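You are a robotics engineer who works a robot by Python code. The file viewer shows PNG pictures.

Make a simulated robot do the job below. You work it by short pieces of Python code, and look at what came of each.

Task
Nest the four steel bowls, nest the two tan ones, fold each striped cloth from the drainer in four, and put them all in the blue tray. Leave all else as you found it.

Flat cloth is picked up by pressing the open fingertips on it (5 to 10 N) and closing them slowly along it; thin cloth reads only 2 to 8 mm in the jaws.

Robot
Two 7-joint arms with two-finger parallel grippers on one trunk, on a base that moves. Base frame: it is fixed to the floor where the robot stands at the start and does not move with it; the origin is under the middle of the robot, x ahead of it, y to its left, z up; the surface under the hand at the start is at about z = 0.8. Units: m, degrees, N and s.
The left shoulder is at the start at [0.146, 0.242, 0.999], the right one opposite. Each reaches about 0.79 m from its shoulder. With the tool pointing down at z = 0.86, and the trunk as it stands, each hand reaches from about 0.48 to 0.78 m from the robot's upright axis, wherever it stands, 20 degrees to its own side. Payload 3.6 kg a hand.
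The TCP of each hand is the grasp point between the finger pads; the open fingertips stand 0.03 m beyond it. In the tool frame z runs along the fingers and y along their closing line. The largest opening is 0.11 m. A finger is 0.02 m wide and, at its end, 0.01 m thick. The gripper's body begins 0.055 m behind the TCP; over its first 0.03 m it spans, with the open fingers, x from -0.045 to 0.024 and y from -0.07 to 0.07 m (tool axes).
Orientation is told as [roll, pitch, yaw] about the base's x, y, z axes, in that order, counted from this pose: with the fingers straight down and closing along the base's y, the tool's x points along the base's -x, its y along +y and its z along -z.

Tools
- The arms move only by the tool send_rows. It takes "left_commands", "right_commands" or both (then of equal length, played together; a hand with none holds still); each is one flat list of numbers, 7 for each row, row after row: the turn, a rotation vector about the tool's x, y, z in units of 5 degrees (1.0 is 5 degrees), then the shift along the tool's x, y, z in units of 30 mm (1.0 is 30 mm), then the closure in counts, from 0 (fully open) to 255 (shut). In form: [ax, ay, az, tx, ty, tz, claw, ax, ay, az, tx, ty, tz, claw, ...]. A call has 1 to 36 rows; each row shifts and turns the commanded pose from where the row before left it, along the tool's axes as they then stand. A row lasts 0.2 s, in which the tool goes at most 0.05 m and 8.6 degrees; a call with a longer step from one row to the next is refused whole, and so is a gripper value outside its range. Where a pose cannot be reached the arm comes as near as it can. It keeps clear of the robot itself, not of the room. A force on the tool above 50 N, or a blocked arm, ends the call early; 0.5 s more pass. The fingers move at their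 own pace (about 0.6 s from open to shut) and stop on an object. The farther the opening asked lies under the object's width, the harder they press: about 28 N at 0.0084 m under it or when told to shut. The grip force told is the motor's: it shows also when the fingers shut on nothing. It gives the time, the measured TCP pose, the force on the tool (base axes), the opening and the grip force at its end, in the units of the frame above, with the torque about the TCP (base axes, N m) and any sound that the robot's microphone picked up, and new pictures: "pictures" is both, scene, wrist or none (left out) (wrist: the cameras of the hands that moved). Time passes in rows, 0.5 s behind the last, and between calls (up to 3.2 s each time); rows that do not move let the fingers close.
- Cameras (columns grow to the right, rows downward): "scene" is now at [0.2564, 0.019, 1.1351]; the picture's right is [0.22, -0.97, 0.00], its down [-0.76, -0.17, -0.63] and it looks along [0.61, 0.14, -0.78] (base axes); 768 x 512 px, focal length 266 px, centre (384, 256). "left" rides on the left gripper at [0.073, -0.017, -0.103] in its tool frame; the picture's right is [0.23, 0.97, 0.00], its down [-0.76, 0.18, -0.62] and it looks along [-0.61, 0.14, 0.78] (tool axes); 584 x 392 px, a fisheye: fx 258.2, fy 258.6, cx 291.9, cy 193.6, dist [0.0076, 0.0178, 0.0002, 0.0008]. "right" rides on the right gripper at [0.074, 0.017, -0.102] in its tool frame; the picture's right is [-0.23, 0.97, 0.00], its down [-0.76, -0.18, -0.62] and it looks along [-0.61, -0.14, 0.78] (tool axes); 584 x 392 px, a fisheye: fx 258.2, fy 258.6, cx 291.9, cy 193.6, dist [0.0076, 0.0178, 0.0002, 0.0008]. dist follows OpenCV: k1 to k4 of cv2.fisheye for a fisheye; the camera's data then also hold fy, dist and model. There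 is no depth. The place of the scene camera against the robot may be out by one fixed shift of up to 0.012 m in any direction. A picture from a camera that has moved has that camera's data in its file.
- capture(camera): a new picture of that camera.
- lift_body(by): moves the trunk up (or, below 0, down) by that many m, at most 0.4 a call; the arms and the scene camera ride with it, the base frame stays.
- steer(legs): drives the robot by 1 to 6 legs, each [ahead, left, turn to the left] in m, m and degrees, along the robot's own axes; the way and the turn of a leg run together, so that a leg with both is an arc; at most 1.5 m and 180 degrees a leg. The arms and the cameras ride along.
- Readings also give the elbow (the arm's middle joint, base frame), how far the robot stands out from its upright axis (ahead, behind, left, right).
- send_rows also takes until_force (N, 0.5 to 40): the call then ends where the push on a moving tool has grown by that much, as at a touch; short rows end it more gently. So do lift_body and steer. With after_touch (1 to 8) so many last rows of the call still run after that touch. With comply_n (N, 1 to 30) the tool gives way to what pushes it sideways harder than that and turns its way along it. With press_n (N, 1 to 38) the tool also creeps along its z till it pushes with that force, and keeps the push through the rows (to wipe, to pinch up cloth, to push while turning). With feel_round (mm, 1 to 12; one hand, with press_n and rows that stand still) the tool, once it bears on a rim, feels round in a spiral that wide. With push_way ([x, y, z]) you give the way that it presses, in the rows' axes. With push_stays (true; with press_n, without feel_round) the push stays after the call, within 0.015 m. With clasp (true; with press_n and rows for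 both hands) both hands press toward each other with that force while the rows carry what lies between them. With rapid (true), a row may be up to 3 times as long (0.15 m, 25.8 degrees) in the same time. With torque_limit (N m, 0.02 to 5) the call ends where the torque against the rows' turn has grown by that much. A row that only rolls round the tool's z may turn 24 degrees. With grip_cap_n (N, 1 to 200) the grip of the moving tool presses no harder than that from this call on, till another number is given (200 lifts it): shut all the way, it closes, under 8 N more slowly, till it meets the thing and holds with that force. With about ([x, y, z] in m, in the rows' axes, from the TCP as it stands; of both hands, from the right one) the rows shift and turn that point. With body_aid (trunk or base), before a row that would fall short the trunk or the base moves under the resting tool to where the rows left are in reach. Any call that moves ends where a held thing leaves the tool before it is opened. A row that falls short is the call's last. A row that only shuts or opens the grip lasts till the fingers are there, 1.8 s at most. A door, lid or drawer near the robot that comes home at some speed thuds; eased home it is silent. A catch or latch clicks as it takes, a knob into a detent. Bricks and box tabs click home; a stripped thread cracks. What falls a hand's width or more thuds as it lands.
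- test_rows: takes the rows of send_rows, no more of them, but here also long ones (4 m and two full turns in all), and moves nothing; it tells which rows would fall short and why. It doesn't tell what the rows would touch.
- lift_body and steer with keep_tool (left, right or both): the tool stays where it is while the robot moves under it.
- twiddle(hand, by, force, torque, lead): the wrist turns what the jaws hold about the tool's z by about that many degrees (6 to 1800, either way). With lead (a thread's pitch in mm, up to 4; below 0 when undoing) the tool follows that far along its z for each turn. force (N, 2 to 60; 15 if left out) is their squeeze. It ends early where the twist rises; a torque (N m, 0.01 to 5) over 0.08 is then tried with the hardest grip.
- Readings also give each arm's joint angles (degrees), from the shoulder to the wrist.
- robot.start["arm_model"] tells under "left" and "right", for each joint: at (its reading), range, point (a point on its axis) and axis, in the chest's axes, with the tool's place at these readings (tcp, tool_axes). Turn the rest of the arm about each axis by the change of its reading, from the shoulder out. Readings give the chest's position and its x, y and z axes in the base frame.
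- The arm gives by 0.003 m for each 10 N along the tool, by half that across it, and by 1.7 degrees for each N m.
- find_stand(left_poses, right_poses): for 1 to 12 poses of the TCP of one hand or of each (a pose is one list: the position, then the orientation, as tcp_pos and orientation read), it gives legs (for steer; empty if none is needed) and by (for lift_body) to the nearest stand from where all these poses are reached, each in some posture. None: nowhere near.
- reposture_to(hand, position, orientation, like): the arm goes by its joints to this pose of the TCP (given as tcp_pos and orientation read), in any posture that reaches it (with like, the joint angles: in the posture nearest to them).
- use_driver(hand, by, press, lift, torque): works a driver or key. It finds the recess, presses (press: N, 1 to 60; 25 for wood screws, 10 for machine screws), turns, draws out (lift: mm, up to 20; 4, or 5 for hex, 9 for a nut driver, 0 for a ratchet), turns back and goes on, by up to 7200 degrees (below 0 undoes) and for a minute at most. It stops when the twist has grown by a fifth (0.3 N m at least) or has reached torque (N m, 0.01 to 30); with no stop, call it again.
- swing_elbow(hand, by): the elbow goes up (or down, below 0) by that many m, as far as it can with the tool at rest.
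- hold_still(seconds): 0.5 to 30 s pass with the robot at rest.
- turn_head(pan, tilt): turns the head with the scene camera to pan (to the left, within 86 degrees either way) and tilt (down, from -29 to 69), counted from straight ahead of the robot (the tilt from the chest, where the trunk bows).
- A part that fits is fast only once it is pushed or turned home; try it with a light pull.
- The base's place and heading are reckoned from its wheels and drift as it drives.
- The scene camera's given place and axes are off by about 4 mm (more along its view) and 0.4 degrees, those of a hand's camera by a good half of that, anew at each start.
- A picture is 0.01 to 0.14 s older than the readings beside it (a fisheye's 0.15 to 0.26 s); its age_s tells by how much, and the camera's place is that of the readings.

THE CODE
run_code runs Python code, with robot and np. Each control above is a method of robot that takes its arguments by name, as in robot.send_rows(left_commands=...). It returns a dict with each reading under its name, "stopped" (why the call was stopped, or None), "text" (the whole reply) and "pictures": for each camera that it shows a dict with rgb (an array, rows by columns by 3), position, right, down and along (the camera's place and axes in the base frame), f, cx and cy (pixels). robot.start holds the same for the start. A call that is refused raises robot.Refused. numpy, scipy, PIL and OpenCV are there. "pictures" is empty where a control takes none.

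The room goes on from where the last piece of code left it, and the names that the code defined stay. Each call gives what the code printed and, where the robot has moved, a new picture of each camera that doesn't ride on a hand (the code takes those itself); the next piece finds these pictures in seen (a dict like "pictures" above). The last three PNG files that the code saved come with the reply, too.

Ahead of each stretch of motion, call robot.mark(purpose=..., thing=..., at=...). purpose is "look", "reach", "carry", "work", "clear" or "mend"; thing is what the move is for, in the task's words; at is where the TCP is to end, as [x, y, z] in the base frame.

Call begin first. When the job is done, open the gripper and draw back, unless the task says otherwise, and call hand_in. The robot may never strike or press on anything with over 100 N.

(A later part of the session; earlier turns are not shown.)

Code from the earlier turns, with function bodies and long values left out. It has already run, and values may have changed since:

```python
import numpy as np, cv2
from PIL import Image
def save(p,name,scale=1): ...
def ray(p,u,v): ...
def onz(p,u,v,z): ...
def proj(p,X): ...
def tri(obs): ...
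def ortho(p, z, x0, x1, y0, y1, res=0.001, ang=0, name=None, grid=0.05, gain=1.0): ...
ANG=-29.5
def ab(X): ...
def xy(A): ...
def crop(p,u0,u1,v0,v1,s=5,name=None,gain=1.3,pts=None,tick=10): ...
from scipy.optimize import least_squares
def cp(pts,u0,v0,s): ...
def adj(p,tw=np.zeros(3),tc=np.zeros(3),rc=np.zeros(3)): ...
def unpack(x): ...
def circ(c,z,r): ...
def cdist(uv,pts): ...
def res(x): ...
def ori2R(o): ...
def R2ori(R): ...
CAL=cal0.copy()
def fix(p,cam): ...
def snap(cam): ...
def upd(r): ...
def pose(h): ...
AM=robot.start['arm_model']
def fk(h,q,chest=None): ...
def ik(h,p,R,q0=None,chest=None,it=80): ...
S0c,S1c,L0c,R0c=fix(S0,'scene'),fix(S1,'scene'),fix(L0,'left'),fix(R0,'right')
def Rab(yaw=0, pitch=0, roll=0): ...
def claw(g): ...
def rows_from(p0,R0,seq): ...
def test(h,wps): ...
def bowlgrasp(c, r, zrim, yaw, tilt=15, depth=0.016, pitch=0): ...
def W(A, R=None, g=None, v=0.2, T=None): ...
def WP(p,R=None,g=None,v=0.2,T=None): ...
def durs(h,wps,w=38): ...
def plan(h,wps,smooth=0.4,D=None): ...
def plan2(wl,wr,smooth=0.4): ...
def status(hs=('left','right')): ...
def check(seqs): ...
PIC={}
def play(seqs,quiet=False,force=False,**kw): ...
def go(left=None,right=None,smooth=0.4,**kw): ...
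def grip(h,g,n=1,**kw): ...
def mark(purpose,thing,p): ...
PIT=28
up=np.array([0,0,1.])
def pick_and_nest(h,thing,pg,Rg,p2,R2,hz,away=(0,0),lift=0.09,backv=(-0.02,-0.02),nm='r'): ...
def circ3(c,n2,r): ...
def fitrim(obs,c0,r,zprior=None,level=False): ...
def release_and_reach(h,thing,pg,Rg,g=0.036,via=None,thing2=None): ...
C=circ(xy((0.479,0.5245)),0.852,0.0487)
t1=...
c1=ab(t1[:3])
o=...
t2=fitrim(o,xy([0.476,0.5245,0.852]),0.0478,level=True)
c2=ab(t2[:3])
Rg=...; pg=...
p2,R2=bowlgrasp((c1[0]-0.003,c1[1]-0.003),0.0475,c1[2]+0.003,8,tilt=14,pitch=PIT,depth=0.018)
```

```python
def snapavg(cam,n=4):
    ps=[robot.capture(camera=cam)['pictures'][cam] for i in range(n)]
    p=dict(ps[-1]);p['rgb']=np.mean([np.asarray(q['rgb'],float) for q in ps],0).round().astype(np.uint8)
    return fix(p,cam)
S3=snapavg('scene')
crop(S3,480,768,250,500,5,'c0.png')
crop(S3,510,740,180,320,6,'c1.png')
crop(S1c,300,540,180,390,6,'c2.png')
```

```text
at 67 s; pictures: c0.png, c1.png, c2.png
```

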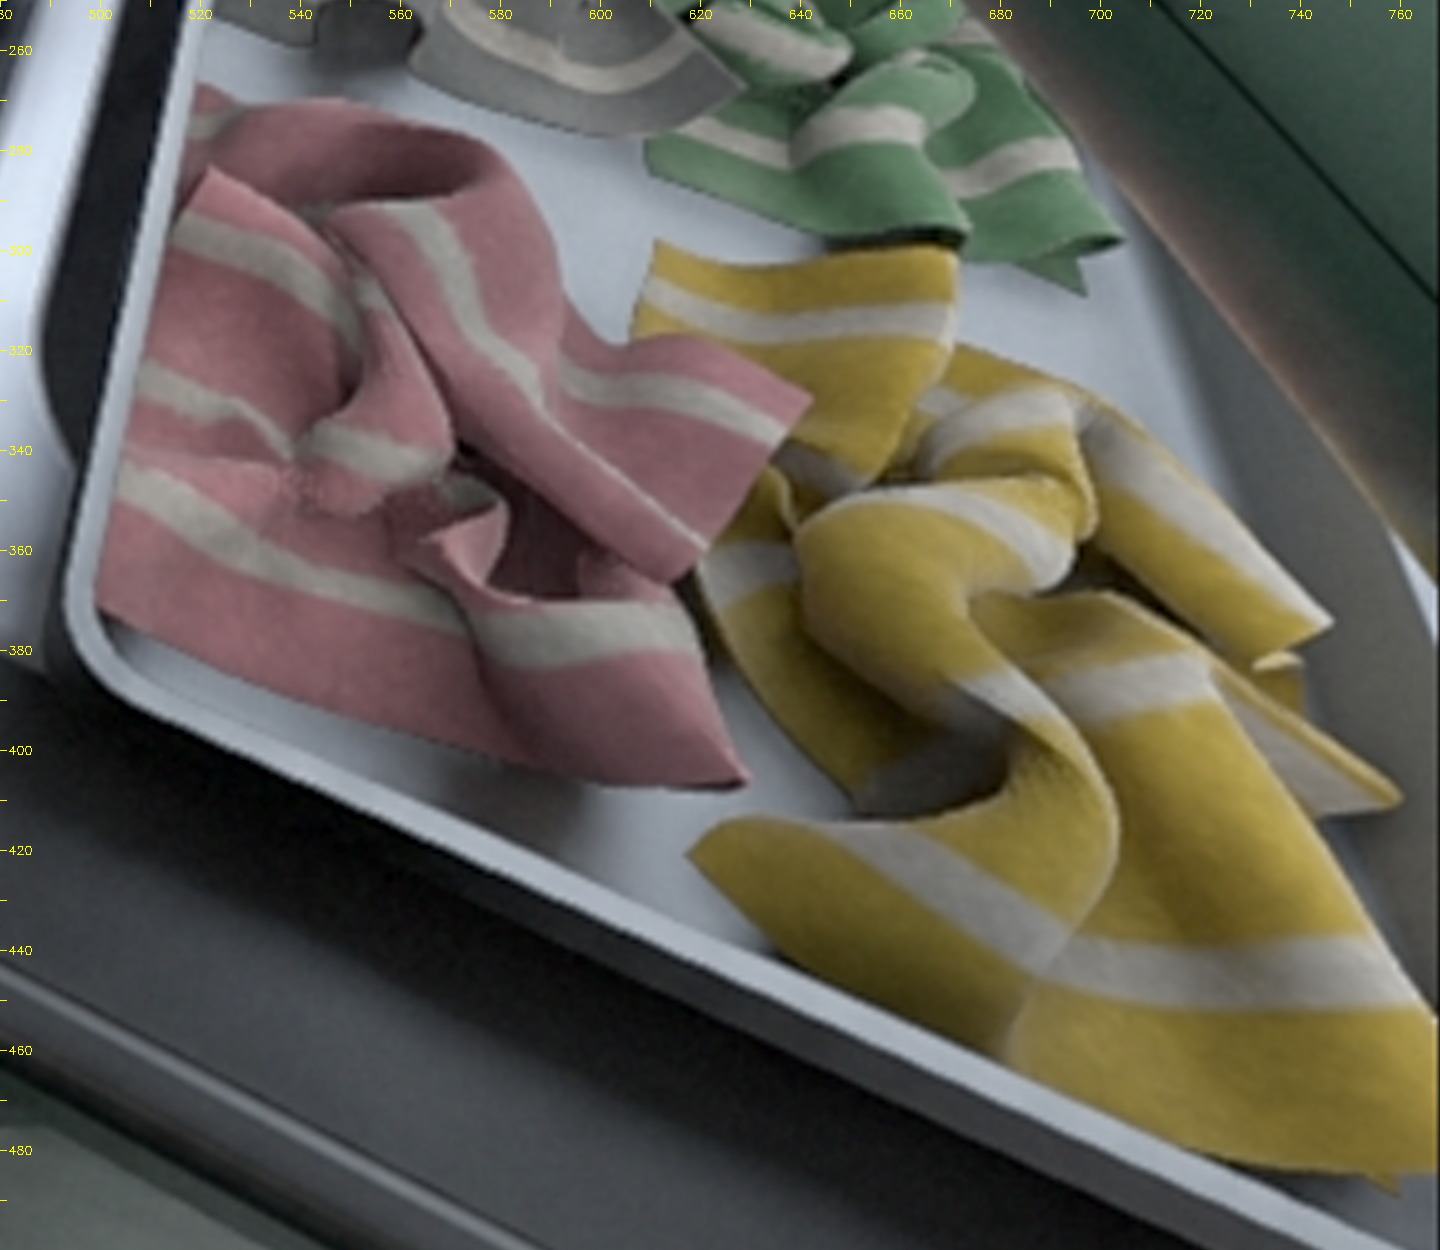

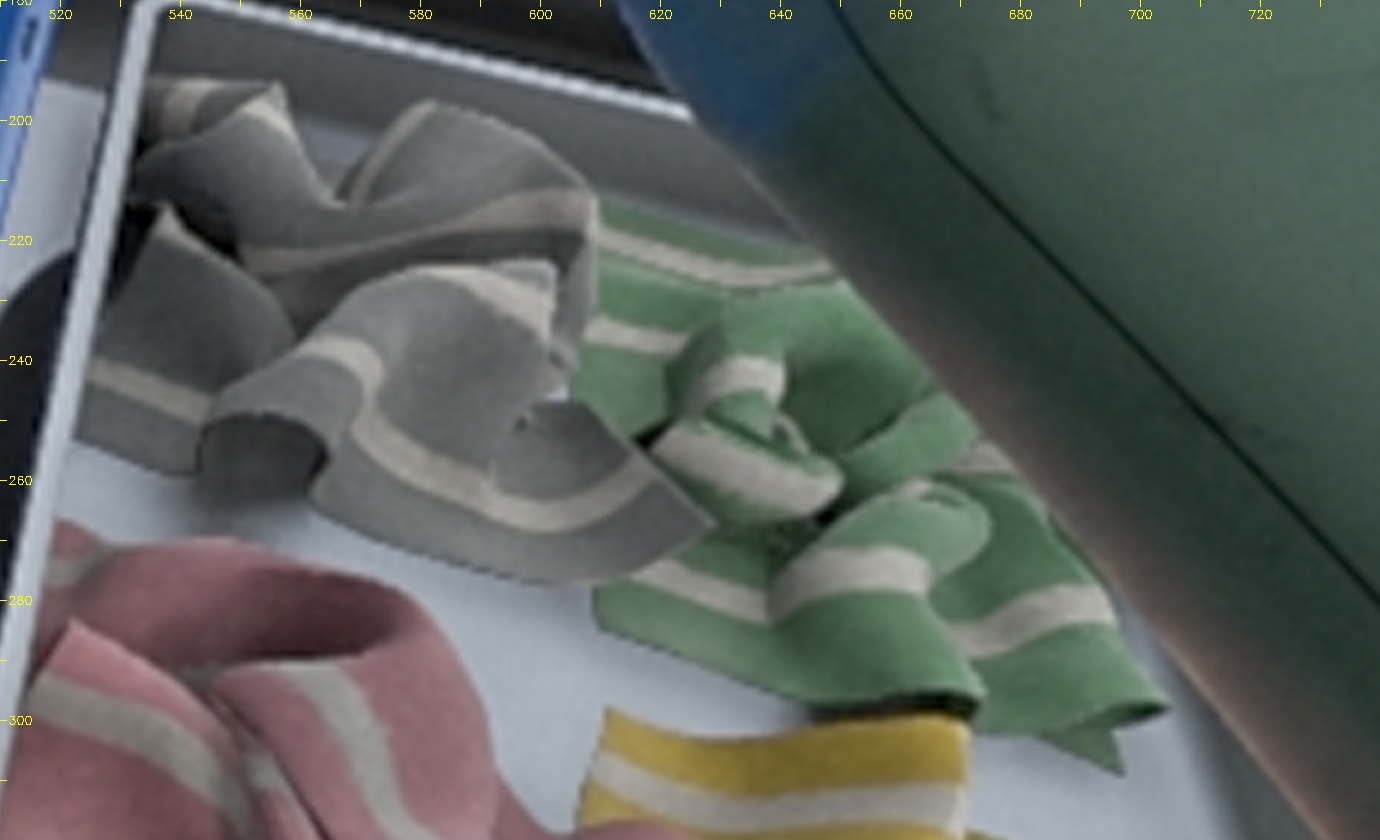

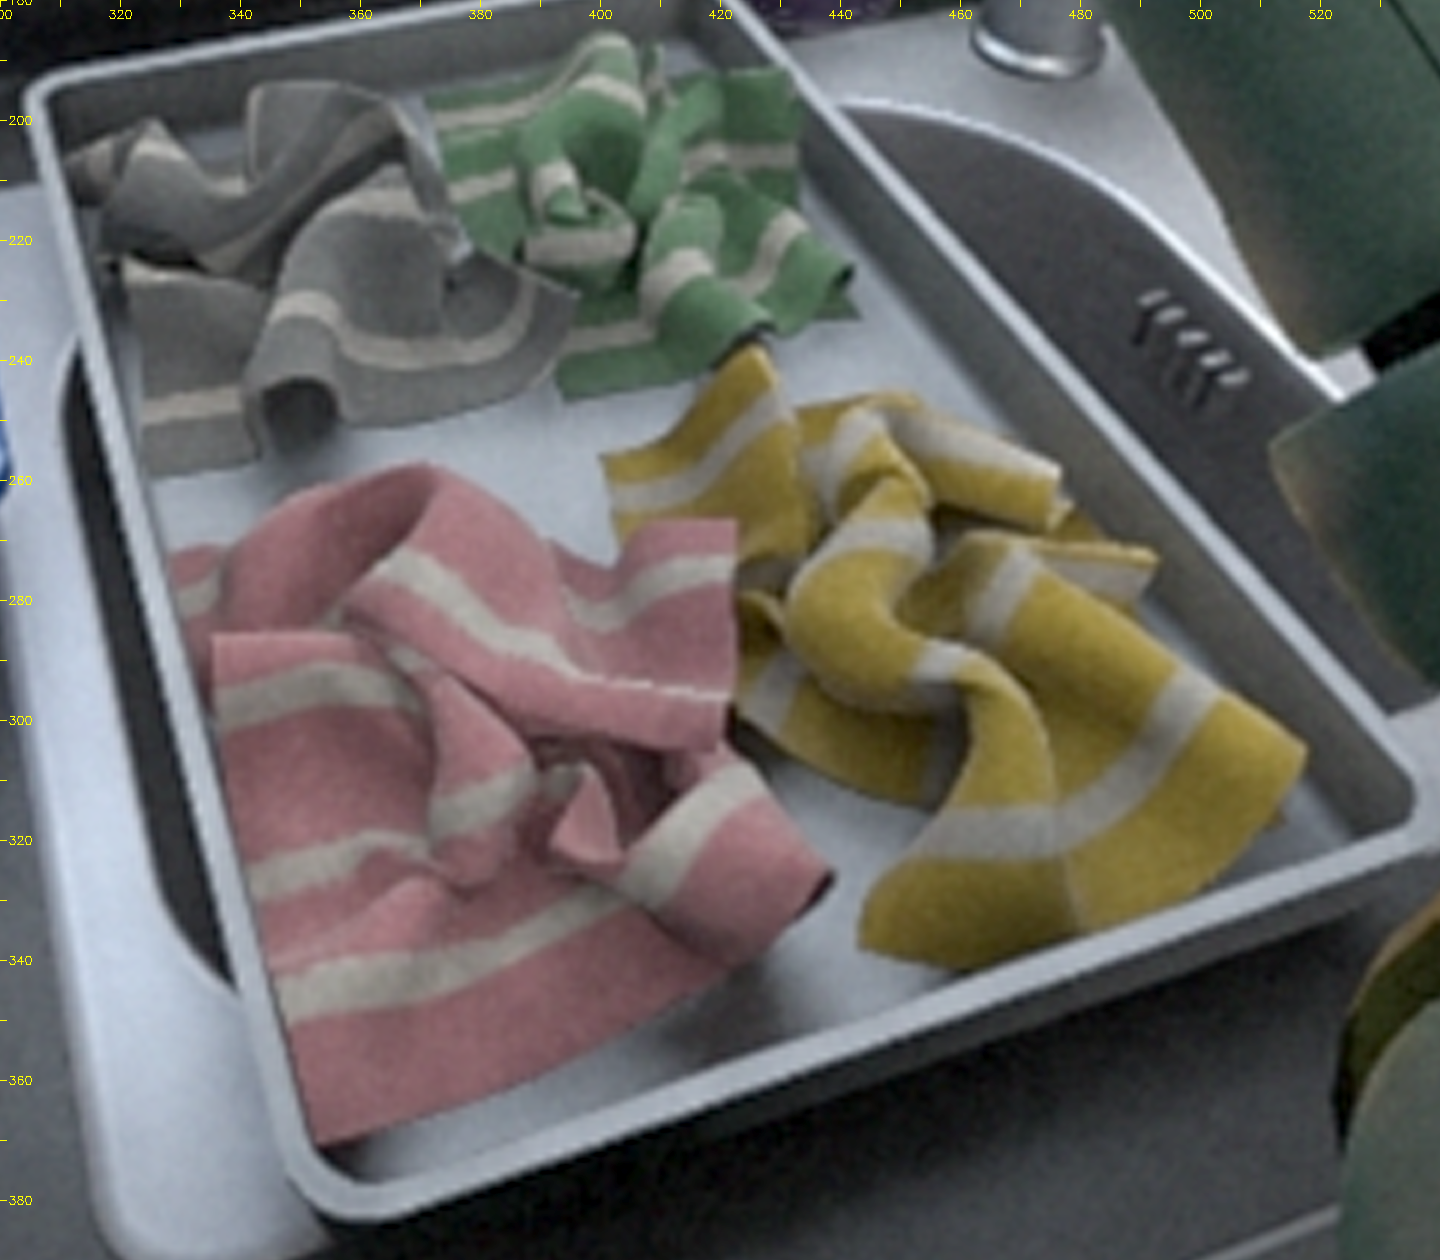

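```python
X,e=tri([(S3,642,330),(S1c,422.5,267),(R0c,77.5,125)]);print(ab(X),e)
p,R=pose('right')
mark('clear','tan bowl',p-R[:,2]*0.045)
play({'right':[(p+0.0015*up,R,0.018),(p+0.003*up,R,0.018)]},quiet=True,force=True)
Rh=Rab(-45,0,0);ph=xy([0.475,-0.09,0.95])
mark('reach','pink striped cloth',ph)
go(right=[WP(p-R[:,2]*0.05+0.01*up,R,v=0.12),W([0.5,0.2,0.97],Rab(-15,12,6),0.04,v=0.25),WP(ph,Rh,0.05,v=0.25)],pictures='both')
Ra=snapavg('right');S4=snapavg('scene')
crop(Ra,60,540,0,280,3,'r.png')
crop(S4,280,420,100,200,8,'c0.png')
```

```text
[ 0.4792 -0.1122  0.8234] [array([-0.7, -0.6]), array([0.3, 0.1]), array([-0.1, -0.1])]
right ab [ 0.4756 -0.0916  0.9492] ori [0.4, 0.2, -74.3] F [-0.2, 0.4, -0.1] gap 0.0496 grip 0.1 q [141.2, 79.6, -87.3, 137.5, -112.5, 135.9, -94.2]
  rows 14 err [-0.0003 -0.0017 -0.0008] 0.5 chest [0.1286, -0.0001, 1.0038]
at 71 s; pictures: scene, r.png, c0.png
```

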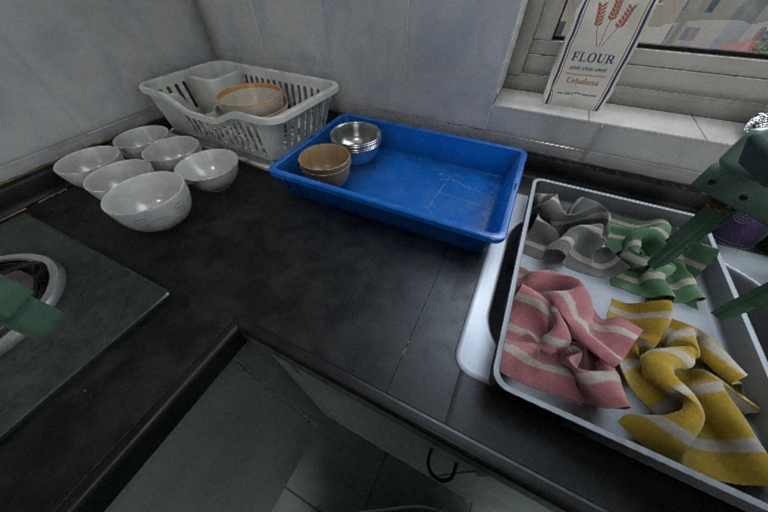

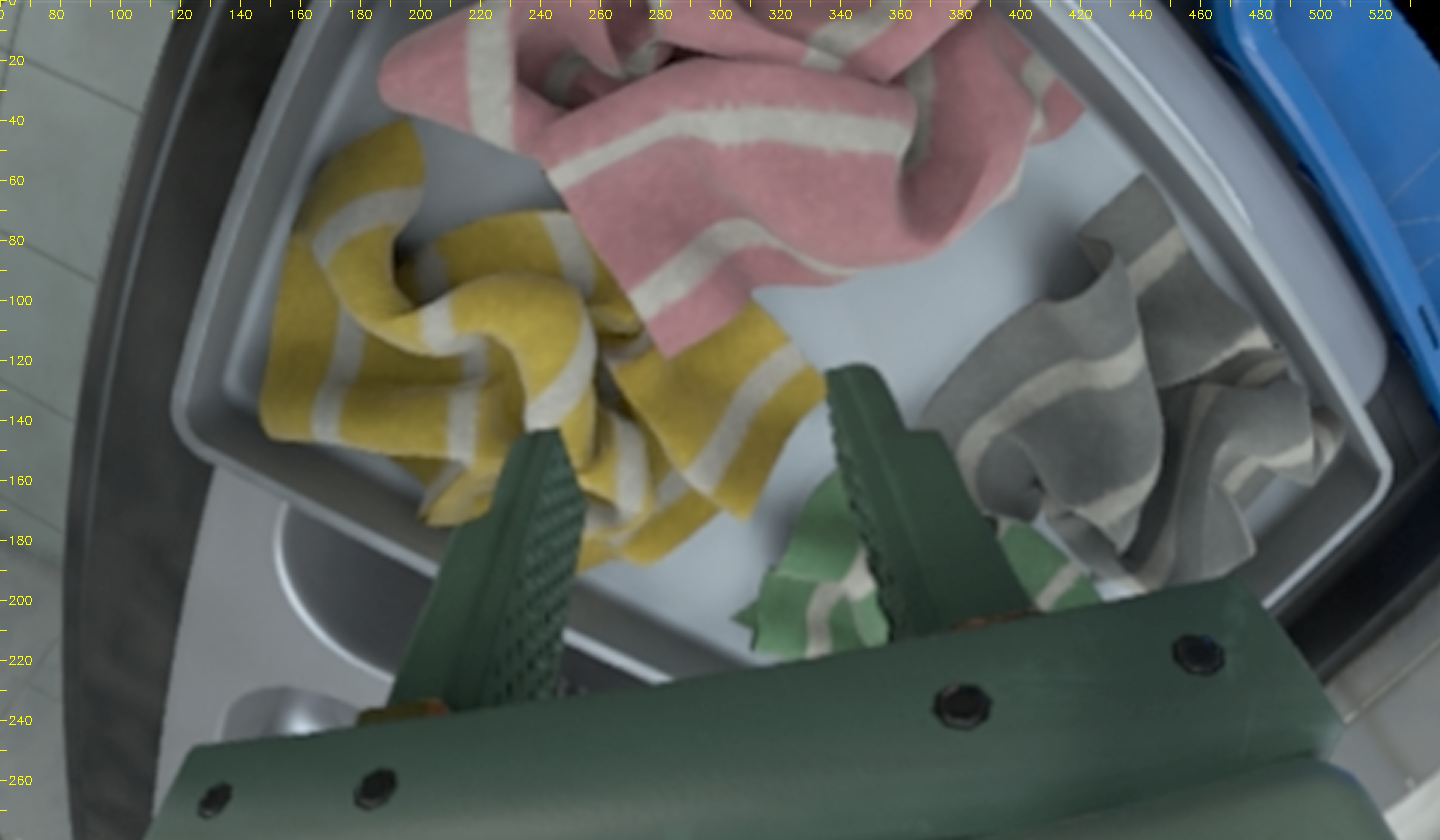

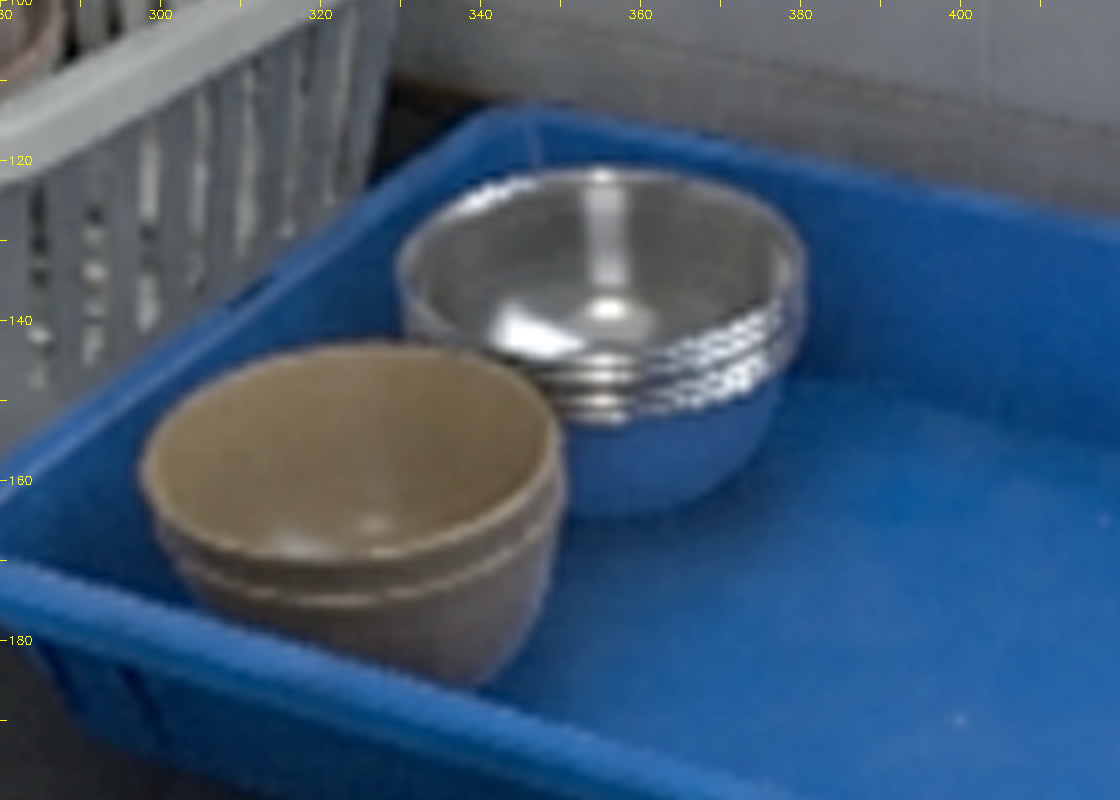

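```python
F=dict(
pk_c=[(S4,642,330),(Ra,282.7,119),(S1c,422.5,267)],
pk_s1=[(S4,636.5,336),(Ra,274,103.3),(S1c,422.3,274.5)],
pk_s2=[(S4,621,359.5),(Ra,245.3,60.7),(S1c,421.5,296)],
pk_fr=[(S4,629.5,406),(Ra,186,27),(S1c,438.5,326)],
ye_fl=[(S4,611,298),(Ra,336.3,126),(S1c,400,255.5)],
ye_tip=[(S4,670,299.5),(Ra,310,173.3),(S1c,426,237.5)],
ye_nl=[(S4,617,421),(Ra,196.7,40),(S1c,443,338)],
ye_s=[(S4,609,308),(Ra,325,118),(S1c,402,263)],
gy_fr=[(S4,629,267),(Ra,393,173),(S1c,396,229)],
gy_fl=[(Ra,440.7,58.3),(S1c,323,259.5)],
gn_fr=[(S4,697,309),(Ra,304.3,206.7),(S1c,443,233)],
gn_fl=[(S4,609.5,284.5),(S1c,393.5,246.5)])
for k,o in F.items():
    X,e=tri(o);print(k,ab(X),e)
ortho(Ra,0.82,0.33,0.70,-0.25,0.08,res=0.0004,ang=ANG,name='o2.png',gain=1.3,grid=0.02)
```

```text
pk_c [ 0.4811 -0.1131  0.8212] [array([-1.1, -0.8]), array([-0.9,  0.4]), array([0.2, 0.1])]
pk_s1 [ 0.4655 -0.1035  0.8243] [array([-1.2,  0.1]), array([-1.4,  1. ]), array([-0.6, -0.4])]
pk_s2 [ 0.4243 -0.0813  0.8289] [array([-1.1, -0.6]), array([-1.9,  1.4]), array([-0.7,  0.2])]
pk_fr [ 0.3682 -0.076   0.8405] [array([-1.9,  0.2]), array([-2.3,  1.9]), array([-1.2, -0.6])]
ye_fl [ 0.5365 -0.0965  0.8014] [array([ 0.2, -0.6]), array([-0.6,  0.4]), array([-0.3,  0.6])]
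ye_tip [ 0.5331 -0.1439  0.8333] [array([ 0. , -0.1]), array([-0.1,  0.2]), array([-0.1,  0.2])]
ye_nl [ 0.3697 -0.0915  0.7959] [array([-1.3, -0.5]), array([-1.3,  1.1]), array([-0.5, -0.1])]
ye_s [ 0.5236 -0.0965  0.7945] [array([-0.1, -0.8]), array([ 0. , -0.2]), array([0.4, 0.5])]
gy_fr [ 0.6112 -0.1136  0.8086] [array([-6.3, -6.1]), array([-15.6,   0.4]), array([-2.8, -2.2])]
gy_fl [0.5866 0.0345 0.792 ] [array([ 0.7, -0.2]), array([0.4, 0.2])]
gn_fr [ 0.5743 -0.2103  0.7924] [array([ 0.1, -0.8]), array([ 0.7, -1.3]), array([ 1., -0.])]
gn_fl [ 0.5557 -0.0924  0.8079] [array([ 0.2, -0.9]), array([0.2, 0.7])]
at 71 s; pictures: o2.png
```

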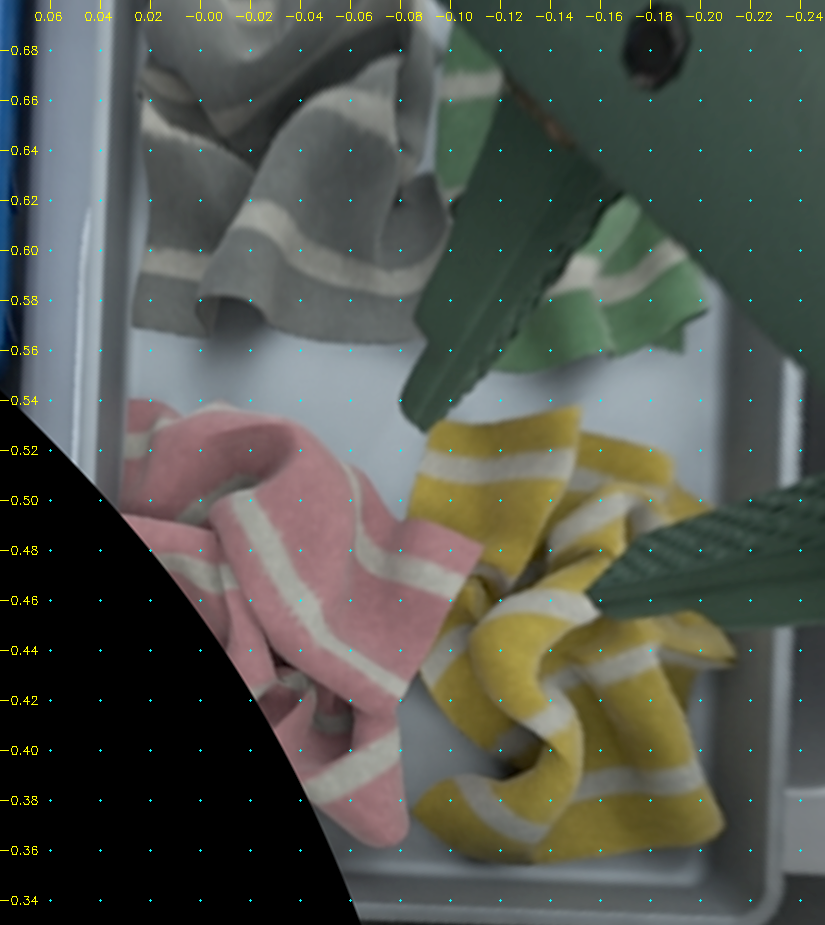

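```python
print(tri([(S4,634,345),(S1c,426,279.5),(Ra,265,107)]))
print(ab(tri([(S4,634,345),(S1c,426,279.5),(Ra,265,107)])[0]))
print(ab(tri([(S4,621,368),(S1c,426.5,300),(Ra,243,71)])[0]))
print(ab(tri([(S4,606,319),(S1c,403,274),(Ra,313,95)])[0]))
a=crop(S4,590,670,290,380,8,None)
b=crop(Ra,230,350,50,140,8,None)
Image.fromarray(np.hstack([a,b])).save('c0.png')
```

```text
(array([ 0.3478, -0.3257,  0.81  ]), [array([1.6, 0.6]), array([0.4, 0.1]), array([ 1.7, -1.4])])
[ 0.4631 -0.1122  0.81  ]
[ 0.4266 -0.0937  0.8094]
[ 0.495  -0.084   0.8025]
at 71 s; pictures: c0.png
```

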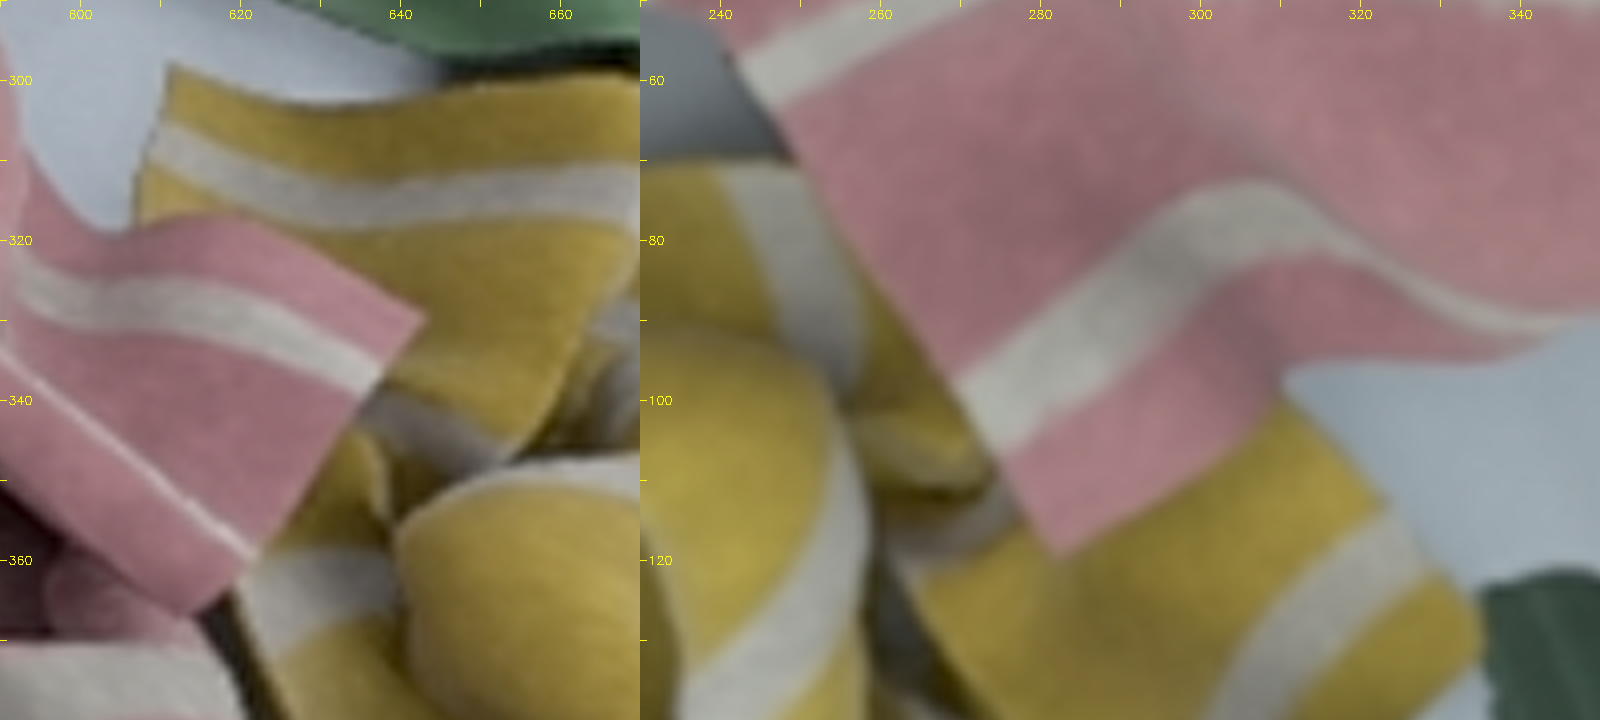

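```python
qr=[130,15,-92,115,-120,105,-70]
rng=np.random.default_rng(0)
for yaw in [-30,0,30,60,90]:
    o=[]
    for A in [(0.31,0.2,0.83),(0.45,0.2,0.9),(0.36,0.2,1.05)]:
        q,e=ik('right',xy(A),Rab(yaw),qr);o.append((np.round(q).astype(int).tolist(),round(e,3)))
    print('R',yaw,o)
ql=[130,15,92,115,120,105,70]
for yaw in [30,0,-30,-60,-90]:
    o=[]
    for A in [(0.31,0.4,0.83),(0.45,0.4,0.9),(0.36,0.4,1.05)]:
        q,e=ik('left',xy(A),Rab(yaw),ql);o.append((np.round(q).astype(int).tolist(),round(e,3)))
    print('L',yaw,o)
print('left, present branch')
for yaw in [60,30,0,-30,-60,-90]:
    o=[]
    for A in [(0.31,0.4,0.83),(0.45,0.4,0.9),(0.36,0.4,1.05)]:
        q,e=ik('left',xy(A),Rab(yaw));o.append((np.round(q).astype(int).tolist(),round(e,3)))
    print('L',yaw,o)
print(np.array(AM['left']['axis']),np.array(AM['right']['axis']))
```

```text
R -30 [([116, 7, -89, 121, -119, 107, -41], np.float64(0.0)), ([127, 22, -91, 107, -110, 110, -71], np.float64(0.0)), ([144, 13, -79, 100, -99, 125, -71], np.float64(0.0))]
R 0 [([119, 7, -92, 121, -115, 102, -69], np.float64(0.0)), ([129, 22, -94, 107, -107, 107, -101], np.float64(0.0)), ([146, 13, -82, 100, -95, 122, -101], np.float64(0.0))]
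R 30 [([122, 7, -94, 122, -111, 98, -97], np.float64(0.0)), ([132, 22, -96, 107, -104, 104, -130], np.float64(0.0)), ([147, 14, -83, 100, -93, 121, -131], np.float64(0.0))]
R 60 [([125, 7, -97, 121, -108, 94, -126], np.float64(0.0)), ([133, 21, -98, 107, -101, 102, -159], np.float64(0.0)), ([148, 14, -85, 100, -92, 119, -161], np.float64(0.0))]
R 90 [([128, 7, -99, 121, -105, 90, -155], np.float64(0.0)), ([149, 21, -115, 114, -89, 77, -170], np.float64(0.043)), ([154, 20, -90, 107, -80, 100, -170], np.float64(0.055))]
L 30 [([119, -21, 104, 142, 23, 162, -12], np.float64(0.195)), ([66, -21, -2, 97, 84, 162, 106], np.float64(0.117)), ([168, -21, 145, 72, -9, 130, 110], np.float64(0.087))]
L 0 [([158, -21, 145, 121, 44, 75, 61], np.float64(0.099)), ([66, -21, -2, 97, 84, 162, 76], np.float64(0.117)), ([168, -21, 145, 72, -9, 130, 80], np.float64(0.087))]
L -30 [([158, -21, 145, 121, 44, 75, 31], np.float64(0.099)), ([140, -21, 145, 49, 4, 120, 70], np.float64(0.093)), ([168, -21, 145, 72, -9, 130, 50], np.float64(0.087))]
L -60 [([158, -21, 145, 121, 44, 75, 1], np.float64(0.099)), ([140, -21, 145, 49, 4, 120, 40], np.float64(0.093)), ([168, -21, 145, 73, -9, 130, 20], np.float64(0.087))]
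L -90 [([168, 63, 145, 142, 162, 21, 170], np.float64(0.28)), ([168, -21, 145, 142, 162, 39, 170], np.float64(0.432)), ([168, -21, 145, 142, 162, 47, 170], np.float64(0.414))]
left, present branch
L 60 [([-24, 143, 40, 126, -86, 67, -101], np.float64(0.0)), ([-51, 145, 82, 95, -107, 104, -118], np.float64(0.031)), ([-22, 145, 71, 97, -92, 119, -132], np.float64(0.0))]
L 30 [([-24, 143, 41, 126, -87, 67, -131], np.float64(0.0)), ([-51, 145, 82, 95, -107, 104, -148], np.float64(0.032)), ([-22, 145, 71, 97, -92, 119, -162], np.float64(0.0))]
L 0 [([-25, 142, 42, 126, -88, 68, -161], np.float64(0.0)), ([-43, 145, 72, 101, -99, 91, -170], np.float64(0.037)), ([-16, 139, 67, 105, -86, 103, -170], np.float64(0.06))]
L -30 [([-22, 145, 38, 134, -97, 60, -170], np.float64(0.035)), ([-41, 145, 69, 114, -111, 81, -170], np.float64(0.089)), ([-22, 135, 77, 119, -98, 97, -170], np.float64(0.123))]
L -60 [([-19, 145, 29, 142, -119, 45, -170], np.float64(0.08)), ([-28, 145, 49, 128, -121, 54, -170], np.float64(0.137)), ([8, 145, 40, 138, -95, 47, -170], np.float64(0.171))]
L -90 [([-10, 145, 7, 142, -152, 19, -170], np.float64(0.115)), ([-14, 145, 22, 129, -139, 9, -170], np.float64(0.164)), ([17, 145, 11, 142, -133, 5, -170], np.float64(0.197))]
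[[ 0.     -1.     -0.0001]
 [ 0.9464  0.      0.3229]
 [ 0.1522 -0.8819 -0.4461]
 [ 0.7314  0.4041 -0.5494]
 [-0.5712  0.8031 -0.1697]
 [ 0.1007  0.815   0.5707]
 [-0.3456 -0.0007  0.9384]] [[ 0.     -1.     -0.0001]
 [ 0.7649  0.0001 -0.6441]
 [ 0.6105 -0.3189  0.725 ]
 [-0.7859 -0.1303  0.6045]
 [-0.1193  0.9911  0.0585]
 [-0.4972  0.4872 -0.718 ]
 [ 0.3479  0.     -0.9375]]
at 71 s; pictures: none, as the robot has not moved
```

```python
rg=np.array(AM['left']['range']);sols=[]
for i in range(150):
    q,e=ik('left',xy((0.38,0.4,0.86)),Rab(0),rng.uniform(rg[:,0],rg[:,1]))
    if e<1e-3:
        T,Rt,Pj,A=fk('left',q);sols.append(np.r_[np.round(q),np.round(Pj[3],2)])
sols=np.array(sorted(sols,key=lambda s:s[0]));print(sols[::2])
```

```text
[[ -57.    140.     85.    110.    134.   -108.     74.      0.4     0.42    1.05]
 [ -41.    143.     64.    110.    136.    -90.     63.      0.39    0.41    1.11]
 [ -39.    144.     62.    110.    -95.     88.   -170.      0.39    0.4     1.12]
 [ -37.    145.     59.    110.    137.    -86.     60.      0.38    0.4     1.13]
 [ -37.    145.     60.    110.    137.    -86.     60.      0.38    0.4     1.13]
 [ -37.    145.     60.    110.    137.    -86.     60.      0.38    0.4     1.13]
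 [ -37.    145.     60.    110.    -93.     86.   -170.      0.38    0.4     1.13]
 [ -37.    145.     59.    110.    137.    -86.     60.      0.38    0.4     1.13]
 [ -37.    145.     60.    110.    -93.     86.   -170.      0.38    0.4     1.13]
 [  94.     35.    -59.    110.    147.   -152.    104.      0.41    0.4     0.93]
 [  94.     35.    -58.    110.    148.   -153.    105.      0.41    0.4     0.93]
 [  94.     35.    -59.    110.    147.   -152.    104.      0.41    0.4     0.93]
 [  94.     34.    -58.    110.    148.   -154.    106.      0.41    0.4     0.93]
 [  95.     35.    -60.    110.    146.   -149.    102.      0.41    0.4     0.94]
 [  95.     35.    -60.    110.    146.   -150.    102.      0.41    0.4     0.94]
 [  96.     36.    -62.    110.   -155.    147.    161.      0.41    0.4     0.94]
 [ 100.     37.    -67.    110.    141.   -140.     95.      0.41    0.41    0.96]
 [ 102.     38.    -69.    110.   -142.    136.    170.      0.41    0.41    0.97]
 [ 103.     38.    -71.    110.    139.   -134.     91.      0.41    0.41    0.97]
 [ 116.     40.    -86.    110.    135.   -117.     80.      0.4     0.42    1.02]
 [ 120.     40.    -91.    110.    135.   -112.     77.      0.4     0.42    1.04]
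 [ 141.     36.   -118.    110.    -95.     88.   -170.      0.39    0.4     1.12]
 [ 141.     36.   -118.    110.    -96.     88.   -170.      0.39    0.4     1.12]
 [ 141.     36.   -118.    110.    -96.     88.   -170.      0.39    0.4     1.12]
 [ 141.     36.   -118.    110.    -95.     88.   -170.      0.39    0.4     1.12]
 [ 141.     36.   -118.    110.    -96.     88.   -170.      0.39    0.4     1.12]
 [ 141.     36.   -118.    110.    -95.     88.   -170.      0.39    0.4     1.12]
 [ 144.     34.   -122.    110.    -92.     85.   -170.      0.38    0.4     1.13]
 [ 149.     31.   -129.    110.    -85.     78.   -170.      0.38    0.38    1.16]
 [ 155.     27.   -137.    110.    143.    -70.     47.      0.37    0.36    1.18]]
at 71 s; pictures: none, as the robot has not moved
```

```python
for nm,seed,yaws in [('same wrist',[130,36,-105,110,-105,95,-150],[60,30,15]),('flipped',[120,40,-91,110,135,-112,77],[30,0,-45,-90])]:
  print(nm)
  for yaw in yaws:
    for pit in [0,30]:
        o=[]
        for A in [(0.31,0.4,0.83),(0.47,0.36,0.83),(0.36,0.4,1.05),(0.62,0.32,0.85)]:
            q,e=ik('left',xy(A),Rab(yaw,pit),seed);o.append(str(np.round(q).astype(int).tolist())+(' X%.3f'%e if e>1e-3 else ''))
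        print(yaw,pit,*o)
```

```text
same wrist
60 0 [129, 50, -106, 126, -112, 98, -105] [124, 22, -104, 89, -108, 98, -114] [153, 36, -102, 97, -98, 124, -133] [120, -18, -121, 16, -89, 107, -151] X0.036
60 30 [135, 40, -115, 141, -144, 108, -84] [129, 16, -112, 105, -135, 101, -92] [160, 34, -104, 114, -116, 119, -117] [124, -11, -112, 52, -125, 97, -115]
30 0 [131, 49, -108, 126, -110, 96, -135] [125, 21, -106, 89, -105, 96, -143] [155, 36, -104, 97, -96, 123, -163] [122, -14, -117, 29, -90, 100, -170] X0.014
30 30 [114, 54, -93, 142, -151, 108, -125] X0.016 [128, 26, -109, 113, -137, 86, -112] [156, 44, -98, 120, -112, 106, -139] [123, 1, -106, 68, -125, 82, -131]
15 0 [132, 49, -110, 126, -110, 95, -149] [126, 21, -107, 89, -104, 95, -158] [154, 38, -102, 100, -97, 120, -170] X0.020 [127, -8, -119, 45, -86, 89, -170] X0.033
15 30 [111, 60, -90, 142, -143, 95, -140] X0.017 [126, 31, -108, 115, -134, 78, -126] [154, 49, -95, 120, -108, 100, -153] [121, 5, -103, 72, -122, 75, -144]
flipped
30 0 [122, 51, -98, 126, 129, -104, 108] [119, 22, -97, 89, 130, -104, 100] [161, 37, -111, 100, 162, -111, 94] X0.022 [114, -17, -81, 16, 122, -115, 73] X0.035
30 30 [105, 54, -84, 142, 100, -114, 125] X0.016 [116, 28, -96, 113, 93, -100, 119] [149, 45, -89, 120, 136, -114, 113] [114, 2, -92, 68, 94, -94, 98]
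0 0 [117, 51, -92, 126, 130, -109, 80] [114, 23, -91, 89, 129, -110, 73] [158, 38, -108, 99, 162, -114, 67] X0.023 [113, -18, -72, 16, 112, -117, 44] X0.036
0 30 [98, 66, -76, 142, 95, -90, 74] X0.011 [104, 36, -82, 114, 90, -90, 77] [136, 51, -75, 119, 136, -109, 77] [106, 9, -79, 73, 91, -87, 60]
-45 0 [109, 51, -83, 126, 131, -117, 40] [108, 22, -82, 89, 128, -120, 33] [148, 40, -95, 100, 162, -125, 32] X0.022 [111, -18, -59, 16, 100, -120, -1] X0.038
-45 30 [90, 69, -67, 132, 117, -81, 9] [93, 37, -67, 103, 112, -90, 14] [123, 51, -63, 107, 152, -112, 28] [100, 6, -64, 57, 109, -93, 0]
-90 0 [101, 50, -74, 126, 134, -125, 0] [102, 21, -73, 89, 128, -130, -7] [156, 38, -106, 99, 162, -116, -21] X0.021 [109, -19, -49, 18, 91, -122, -44] X0.034
-90 30 [88, 58, -63, 116, 144, -108, -28] [93, 26, -63, 82, 138, -116, -27] [119, 47, -63, 99, 162, -119, -11] X0.044 [111, -16, -41, 5, 110, -118, -58] X0.018
at 71 s; pictures: none, as the robot has not moved
```

```python
def tipW(A,R,g=None,v=0.2,T=None):
    # waypoint given by the point between the fingertips, counter frame
    return dict(p=xy(A)-0.03*R[:,2],R=R,g=g,v=v,T=T)
def tip(h):
    p,R=pose(h);return ab(p+0.03*R[:,2])
def fingers(A,R,g):
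    o=[]
    for s in (-1,1):
        for dx in (-0.01,0.01):
            for dy in (0,0.008): o.append(xy(A)+R[:,1]*s*(g/2+dy)+R[:,0]*dx)
    return np.array(o+[xy(A)])
Rg=Rab(-105,0,-20);M=np.array([0.472,-0.094,0.814])
pre=M-ab(Rg[:,2])*0.045
mark('reach','pink striped cloth',xy(pre)-0.03*Rg[:,2])
go(right=[tipW(pre,Rg,0.06,v=0.15)])
Rb=snapavg('right')
crop(Rb,120,460,0,240,4,'r.png',pts=proj(Rb,np.vstack([fingers(M,Rg,0.06),xy([0.4811,-0.1131,0.8212]),fingers(tip('right'),pose('right')[1],0.06)])))
```

```text
right ab [ 0.4973 -0.1002  0.8847] ori [-20.0, -0.5, -134.4] F [-0.4, 0.0, -0.6] gap 0.0598 grip 0.1 q [123.8, 84.4, -89.8, 126.9, -104.6, 125.0, -42.6]
  rows 11 err [0.0007 0.0001 0.0002] 0.5 chest [0.1286, 0.0, 1.0038]
at 74 s; pictures: scene, r.png
```

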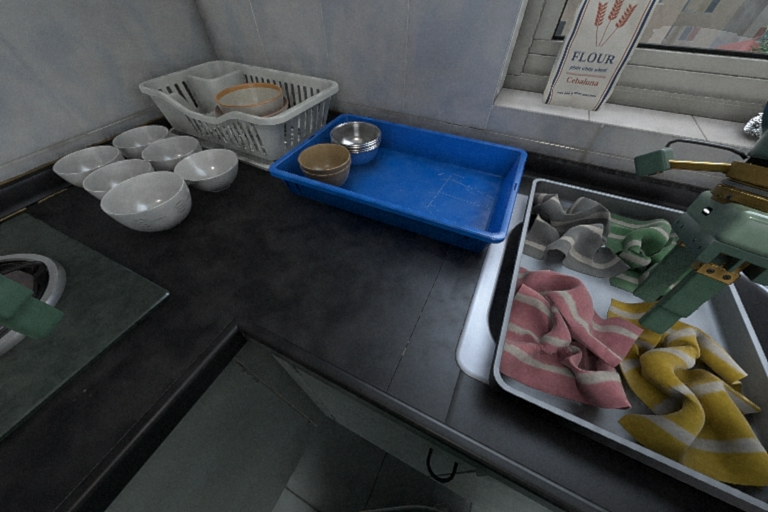

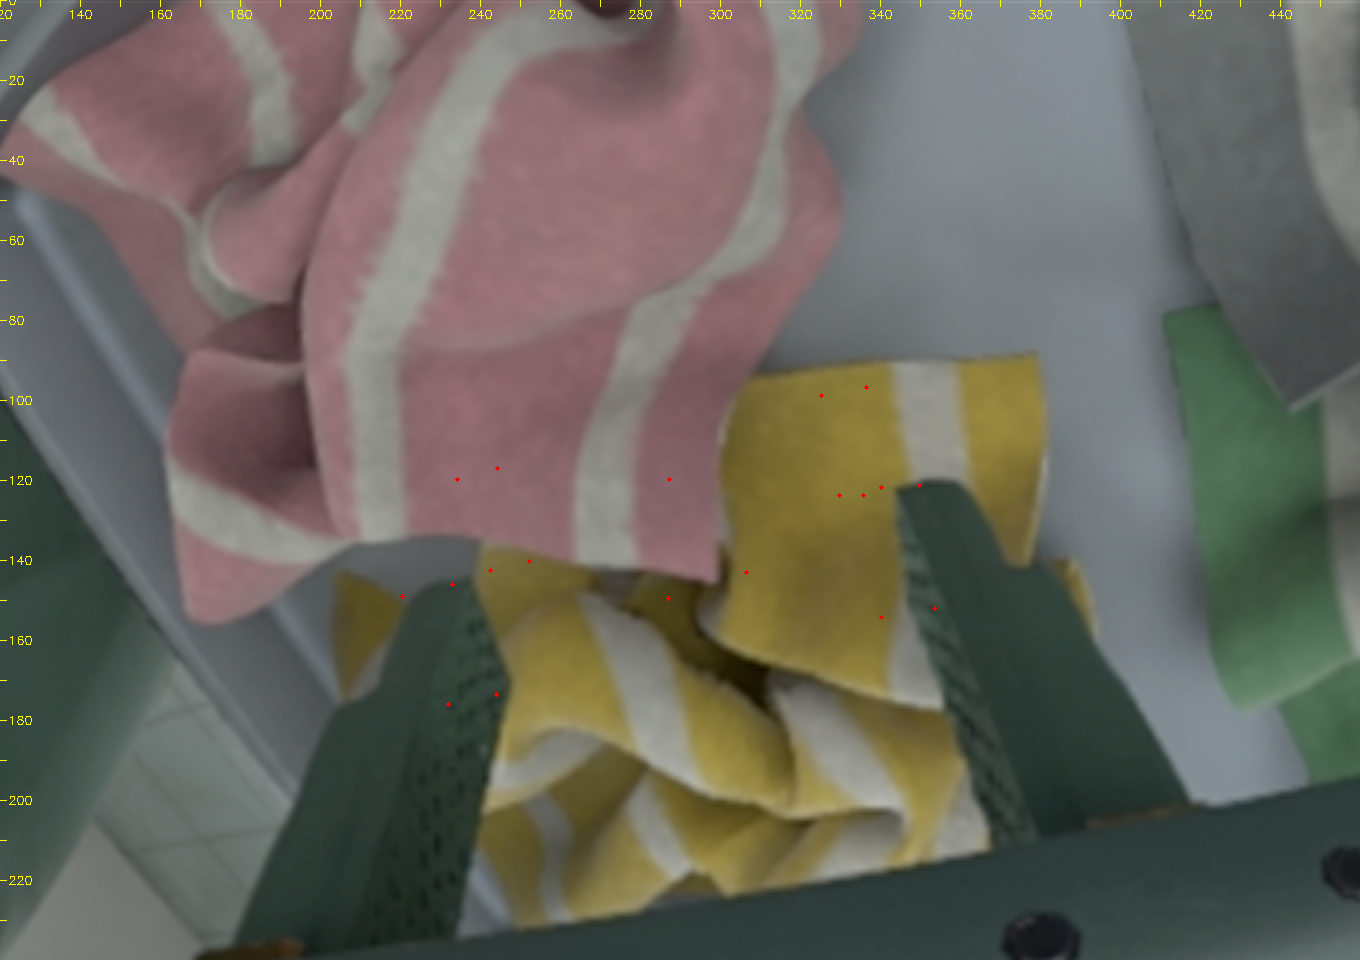

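```python
def toolcam(cam):
    r=robot.capture(camera=cam);p=r['pictures'][cam];t,R=pose(cam)
    q={k:v for k,v in p.items() if k!='rgb'};q['position']=R.T@(p['position']-t)
    for k in ['right','down','along']:q[k]=R.T@p[k]
    return q
TR=toolcam('right');TL=toolcam('left');print(TR,TL)
obsR=[(0.055,(387,115)),(-0.055,(201,155)),(0.0299,(344,122.3)),(-0.0299,(237.5,144)),(0.02025,(327.3,124.7)),(-0.02025,(253,140.5))]
obsL=[(-0.055,(199.5,118.5)),(0.055,(389.5,158.5))]
for y,uv in obsR:print('R',y,proj(TR,[0.01,y,0.03])[0],proj(fix(TR,'right'),[0.01,y,0.03])[0],uv)
for y,uv in obsL:print('L',y,proj(TL,[0.01,y,0.03])[0],proj(fix(TL,'left'),[0.01,y,0.03])[0],uv)
for o in [[(Rb,299,145.5),(Ra,282.7,119)],[(Rb,299,145.5),(S4,642,330)],[(Rb,299,145.5),(Ra,282.7,119),(S4,642,330),(S1c,422.5,267)],[(Rb,379,88.5),(Ra,336.3,126)],[(Rb,379,88.5),(S4,611,298)]]:
    X,e=tri(o);print(ab(X),e)
```

```text
{'position': array([ 0.0726,  0.0184, -0.1036]), 'right': array([-0.2264,  0.9741,  0.0002]), 'down': array([-0.762 , -0.1769, -0.6229]), 'along': array([-0.6068, -0.1412,  0.7822]), 'f': 258.2, 'cx': 291.9, 'cy': 193.6, 'fy': 258.6, 'dist': array([0.0076, 0.0178, 0.0002, 0.0008]), 'model': 'fisheye', 'age_s': 0.208} {'position': array([ 0.074 , -0.0174, -0.103 ]), 'right': array([ 0.2281,  0.9737, -0.0002]), 'down': array([-0.7614,  0.1782, -0.6233]), 'along': array([-0.6068,  0.1423,  0.782 ]), 'f': 258.2, 'cx': 291.9, 'cy': 193.6, 'fy': 258.6, 'dist': array([0.0076, 0.0178, 0.0002, 0.0008]), 'model': 'fisheye', 'age_s': 0.18}
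R 0.055 [379.7025 119.6447] [378.9475 116.4712] (387, 115)
R -0.055 [199.8119 157.3422] [195.8318 155.5413] (201, 155)
R 0.0299 [337.0805 126.8822] [335.4802 123.8906] (344, 122.3)
R -0.0299 [236.593  148.0922] [233.0981 145.9078] (237.5, 144)
R 0.02025 [320.3542 130.0062] [318.4121 127.1153] (327.3, 124.7)
R -0.02025 [251.8572 144.49  ] [248.608  142.1562] (253, 140.5)
L -0.055 [201.974  121.6157] [204.4053 121.2126] (199.5, 118.5)
L 0.055 [381.8837 159.2375] [381.3218 157.8242] (389.5, 158.5)
[ 0.4799 -0.1092  0.8301] [array([-0.1, -0.1]), array([-0.1,  0.1])]
[ 0.477  -0.1114  0.8253] [array([-0. , -0.2]), array([0.1, 0. ])]
[ 0.4784 -0.111   0.8255] [array([ 1.3, -0.8]), array([-2.3, -1. ]), array([-0.2, -1.1]), array([-0. , -0.2])]
[ 0.5389 -0.0978  0.7959] [array([-0.4, -0.9]), array([-0.3,  0.5])]
[ 0.5391 -0.0984  0.7973] [array([0. , 0.4]), array([-0.3, -0.1])]
at 74 s; pictures: none, as the robot has not moved
```

```python
def toolcam(cam):
    r=upd(robot.capture(camera=cam));p=r['pictures'][cam];t,R=pose(cam)
    q={k:v for k,v in p.items() if k!='rgb'};q['position']=R.T@(p['position']-t)
    for k in ['right','down','along']:q[k]=R.T@p[k]
    return q
print([k for k in robot.capture(camera='right').keys()])
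TR=toolcam('right');TL=toolcam('left');print(TR['position'],TL['position'])
TR0=dict(TR);TR0['position']=np.array([0.074,0.017,-0.102]);TL0=dict(TL);TL0['position']=np.array([0.073,-0.017,-0.103])
for y,uv in obsR:print('R',y,proj(TR,[0.01,y+np.sign(y)*0.0017,0.03])[0]-uv)
for y,uv in obsL:print('L',y,proj(TL,[0.01,y+np.sign(y)*0.0017,0.03])[0]-uv)
status()
```

```text
['stopped', 'text', 'taken', 'pictures']
[ 0.0726  0.0184 -0.1036] [ 0.074  -0.0174 -0.103 ]
R 0.055 [-4.4934  4.2047]
R -0.055 [-3.5137  2.9544]
R 0.0299 [-3.9817  4.05  ]
R -0.0299 [-3.5361  4.7266]
R 0.02025 [-3.9963  4.7436]
R -0.02025 [-3.8721  4.6239]
L -0.055 [-0.3179  2.6728]
L 0.055 [-5.2804  1.3461]
left ab [0.1741 0.4332 0.9735] ori [0.0, 0.6, -0.1] F [0.4, -0.4, 0.1] gap 0.11 grip 0.0 q [19.2, 118.2, 31.1, 135.9, -83.9, 106.8, -160.6]
right ab [ 0.4973 -0.1002  0.8847] ori [-20.0, -0.5, -134.4] F [-0.4, 0.0, -0.6] gap 0.0598 grip 0.1 q [123.8, 84.4, -89.8, 126.9, -104.6, 125.0, -42.6]
at 74 s; pictures: none, as the robot has not moved
```

```python
MOUNT={}
for h,T0,ob in [('right',TR0,obsR),('left',TL0,obsL)]:
    def f(x):
        c=adj(T0,tc=x[:3],rc=x[3:6])
        return np.r_[np.concatenate([proj(c,[0.01,y+np.sign(y)*x[6],0.03])[0]-uv for y,uv in ob]),x[:3]/0.0025,x[3:6]/0.004,(x[6]-0.0017)/0.0005]
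    s=least_squares(f,np.zeros(7));print(h,s.x,s.fun[:2*len(ob)]);MOUNT[h]=adj(T0,tc=s.x[:3],rc=s.x[3:6])
def fix(p,cam):
    x=CAL
    if cam=='scene':
        q=adj(p,x[0:3],x[3:6],x[6:9]);q['raw']={k:p[k] for k in ['position','right','down','along']};return q
    t,R=pose(cam);m=MOUNT[cam];q=dict(p);q['position']=t+R@m['position']
    for k in ['right','down','along']:q[k]=R@m[k]
    return q
Rb=snapavg('right')
X,e=tri([(Rb,299,145.5),(Ra,282.7,119),(S4,642,330)]);print(ab(X),e)
Xc=ab(onz(Rb,299,145.5,0.8255));print(Xc)
M=np.r_[Xc[:2]+[-0.010,0.018],0.8165]
mark('reach','pink striped cloth',xy(M)-0.03*Rg[:,2])
go(right=[tipW(M-ab(Rg[:,2])*0.012,Rg,0.058,v=0.08),tipW(M,Rg,0.058,v=0.03)],smooth=0.2)
Rc=snapavg('right',1)
crop(Rc,120,460,0,240,4,'r.png')
```

```text
right [-0.0007  0.0038  0.0007 -0.0014 -0.0007  0.0008  0.0016] [-0.3074  0.0745 -0.4345 -0.9658  0.2393 -0.2048  0.1455  0.5601  0.1765  0.4666  0.0262  0.3848]
left [-0.0018 -0.0003  0.0026 -0.0001 -0.0009  0.      0.002 ] [ 0.2416  0.003  -0.4637  0.0017]
[ 0.4767 -0.1093  0.8292] [array([ 2.1, -1.1]), array([-3. , -1.9]), array([ 0.5, -1.8])]
[ 0.4725 -0.1113  0.8255]
right ab [ 0.4731 -0.0962  0.8504] ori [-19.1, 0.4, -134.8] F [1.5, -2.8, 15.9] gap 0.0594 grip 0.0 q [119.1, 87.1, -91.2, 133.9, -103.5, 114.6, -34.7]
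  rows 6 err [ 0.0005 -0.0006  0.0057] 1.0 chest [0.1276, 0.0003, 1.0041]
at 75 s; pictures: scene, r.png
```

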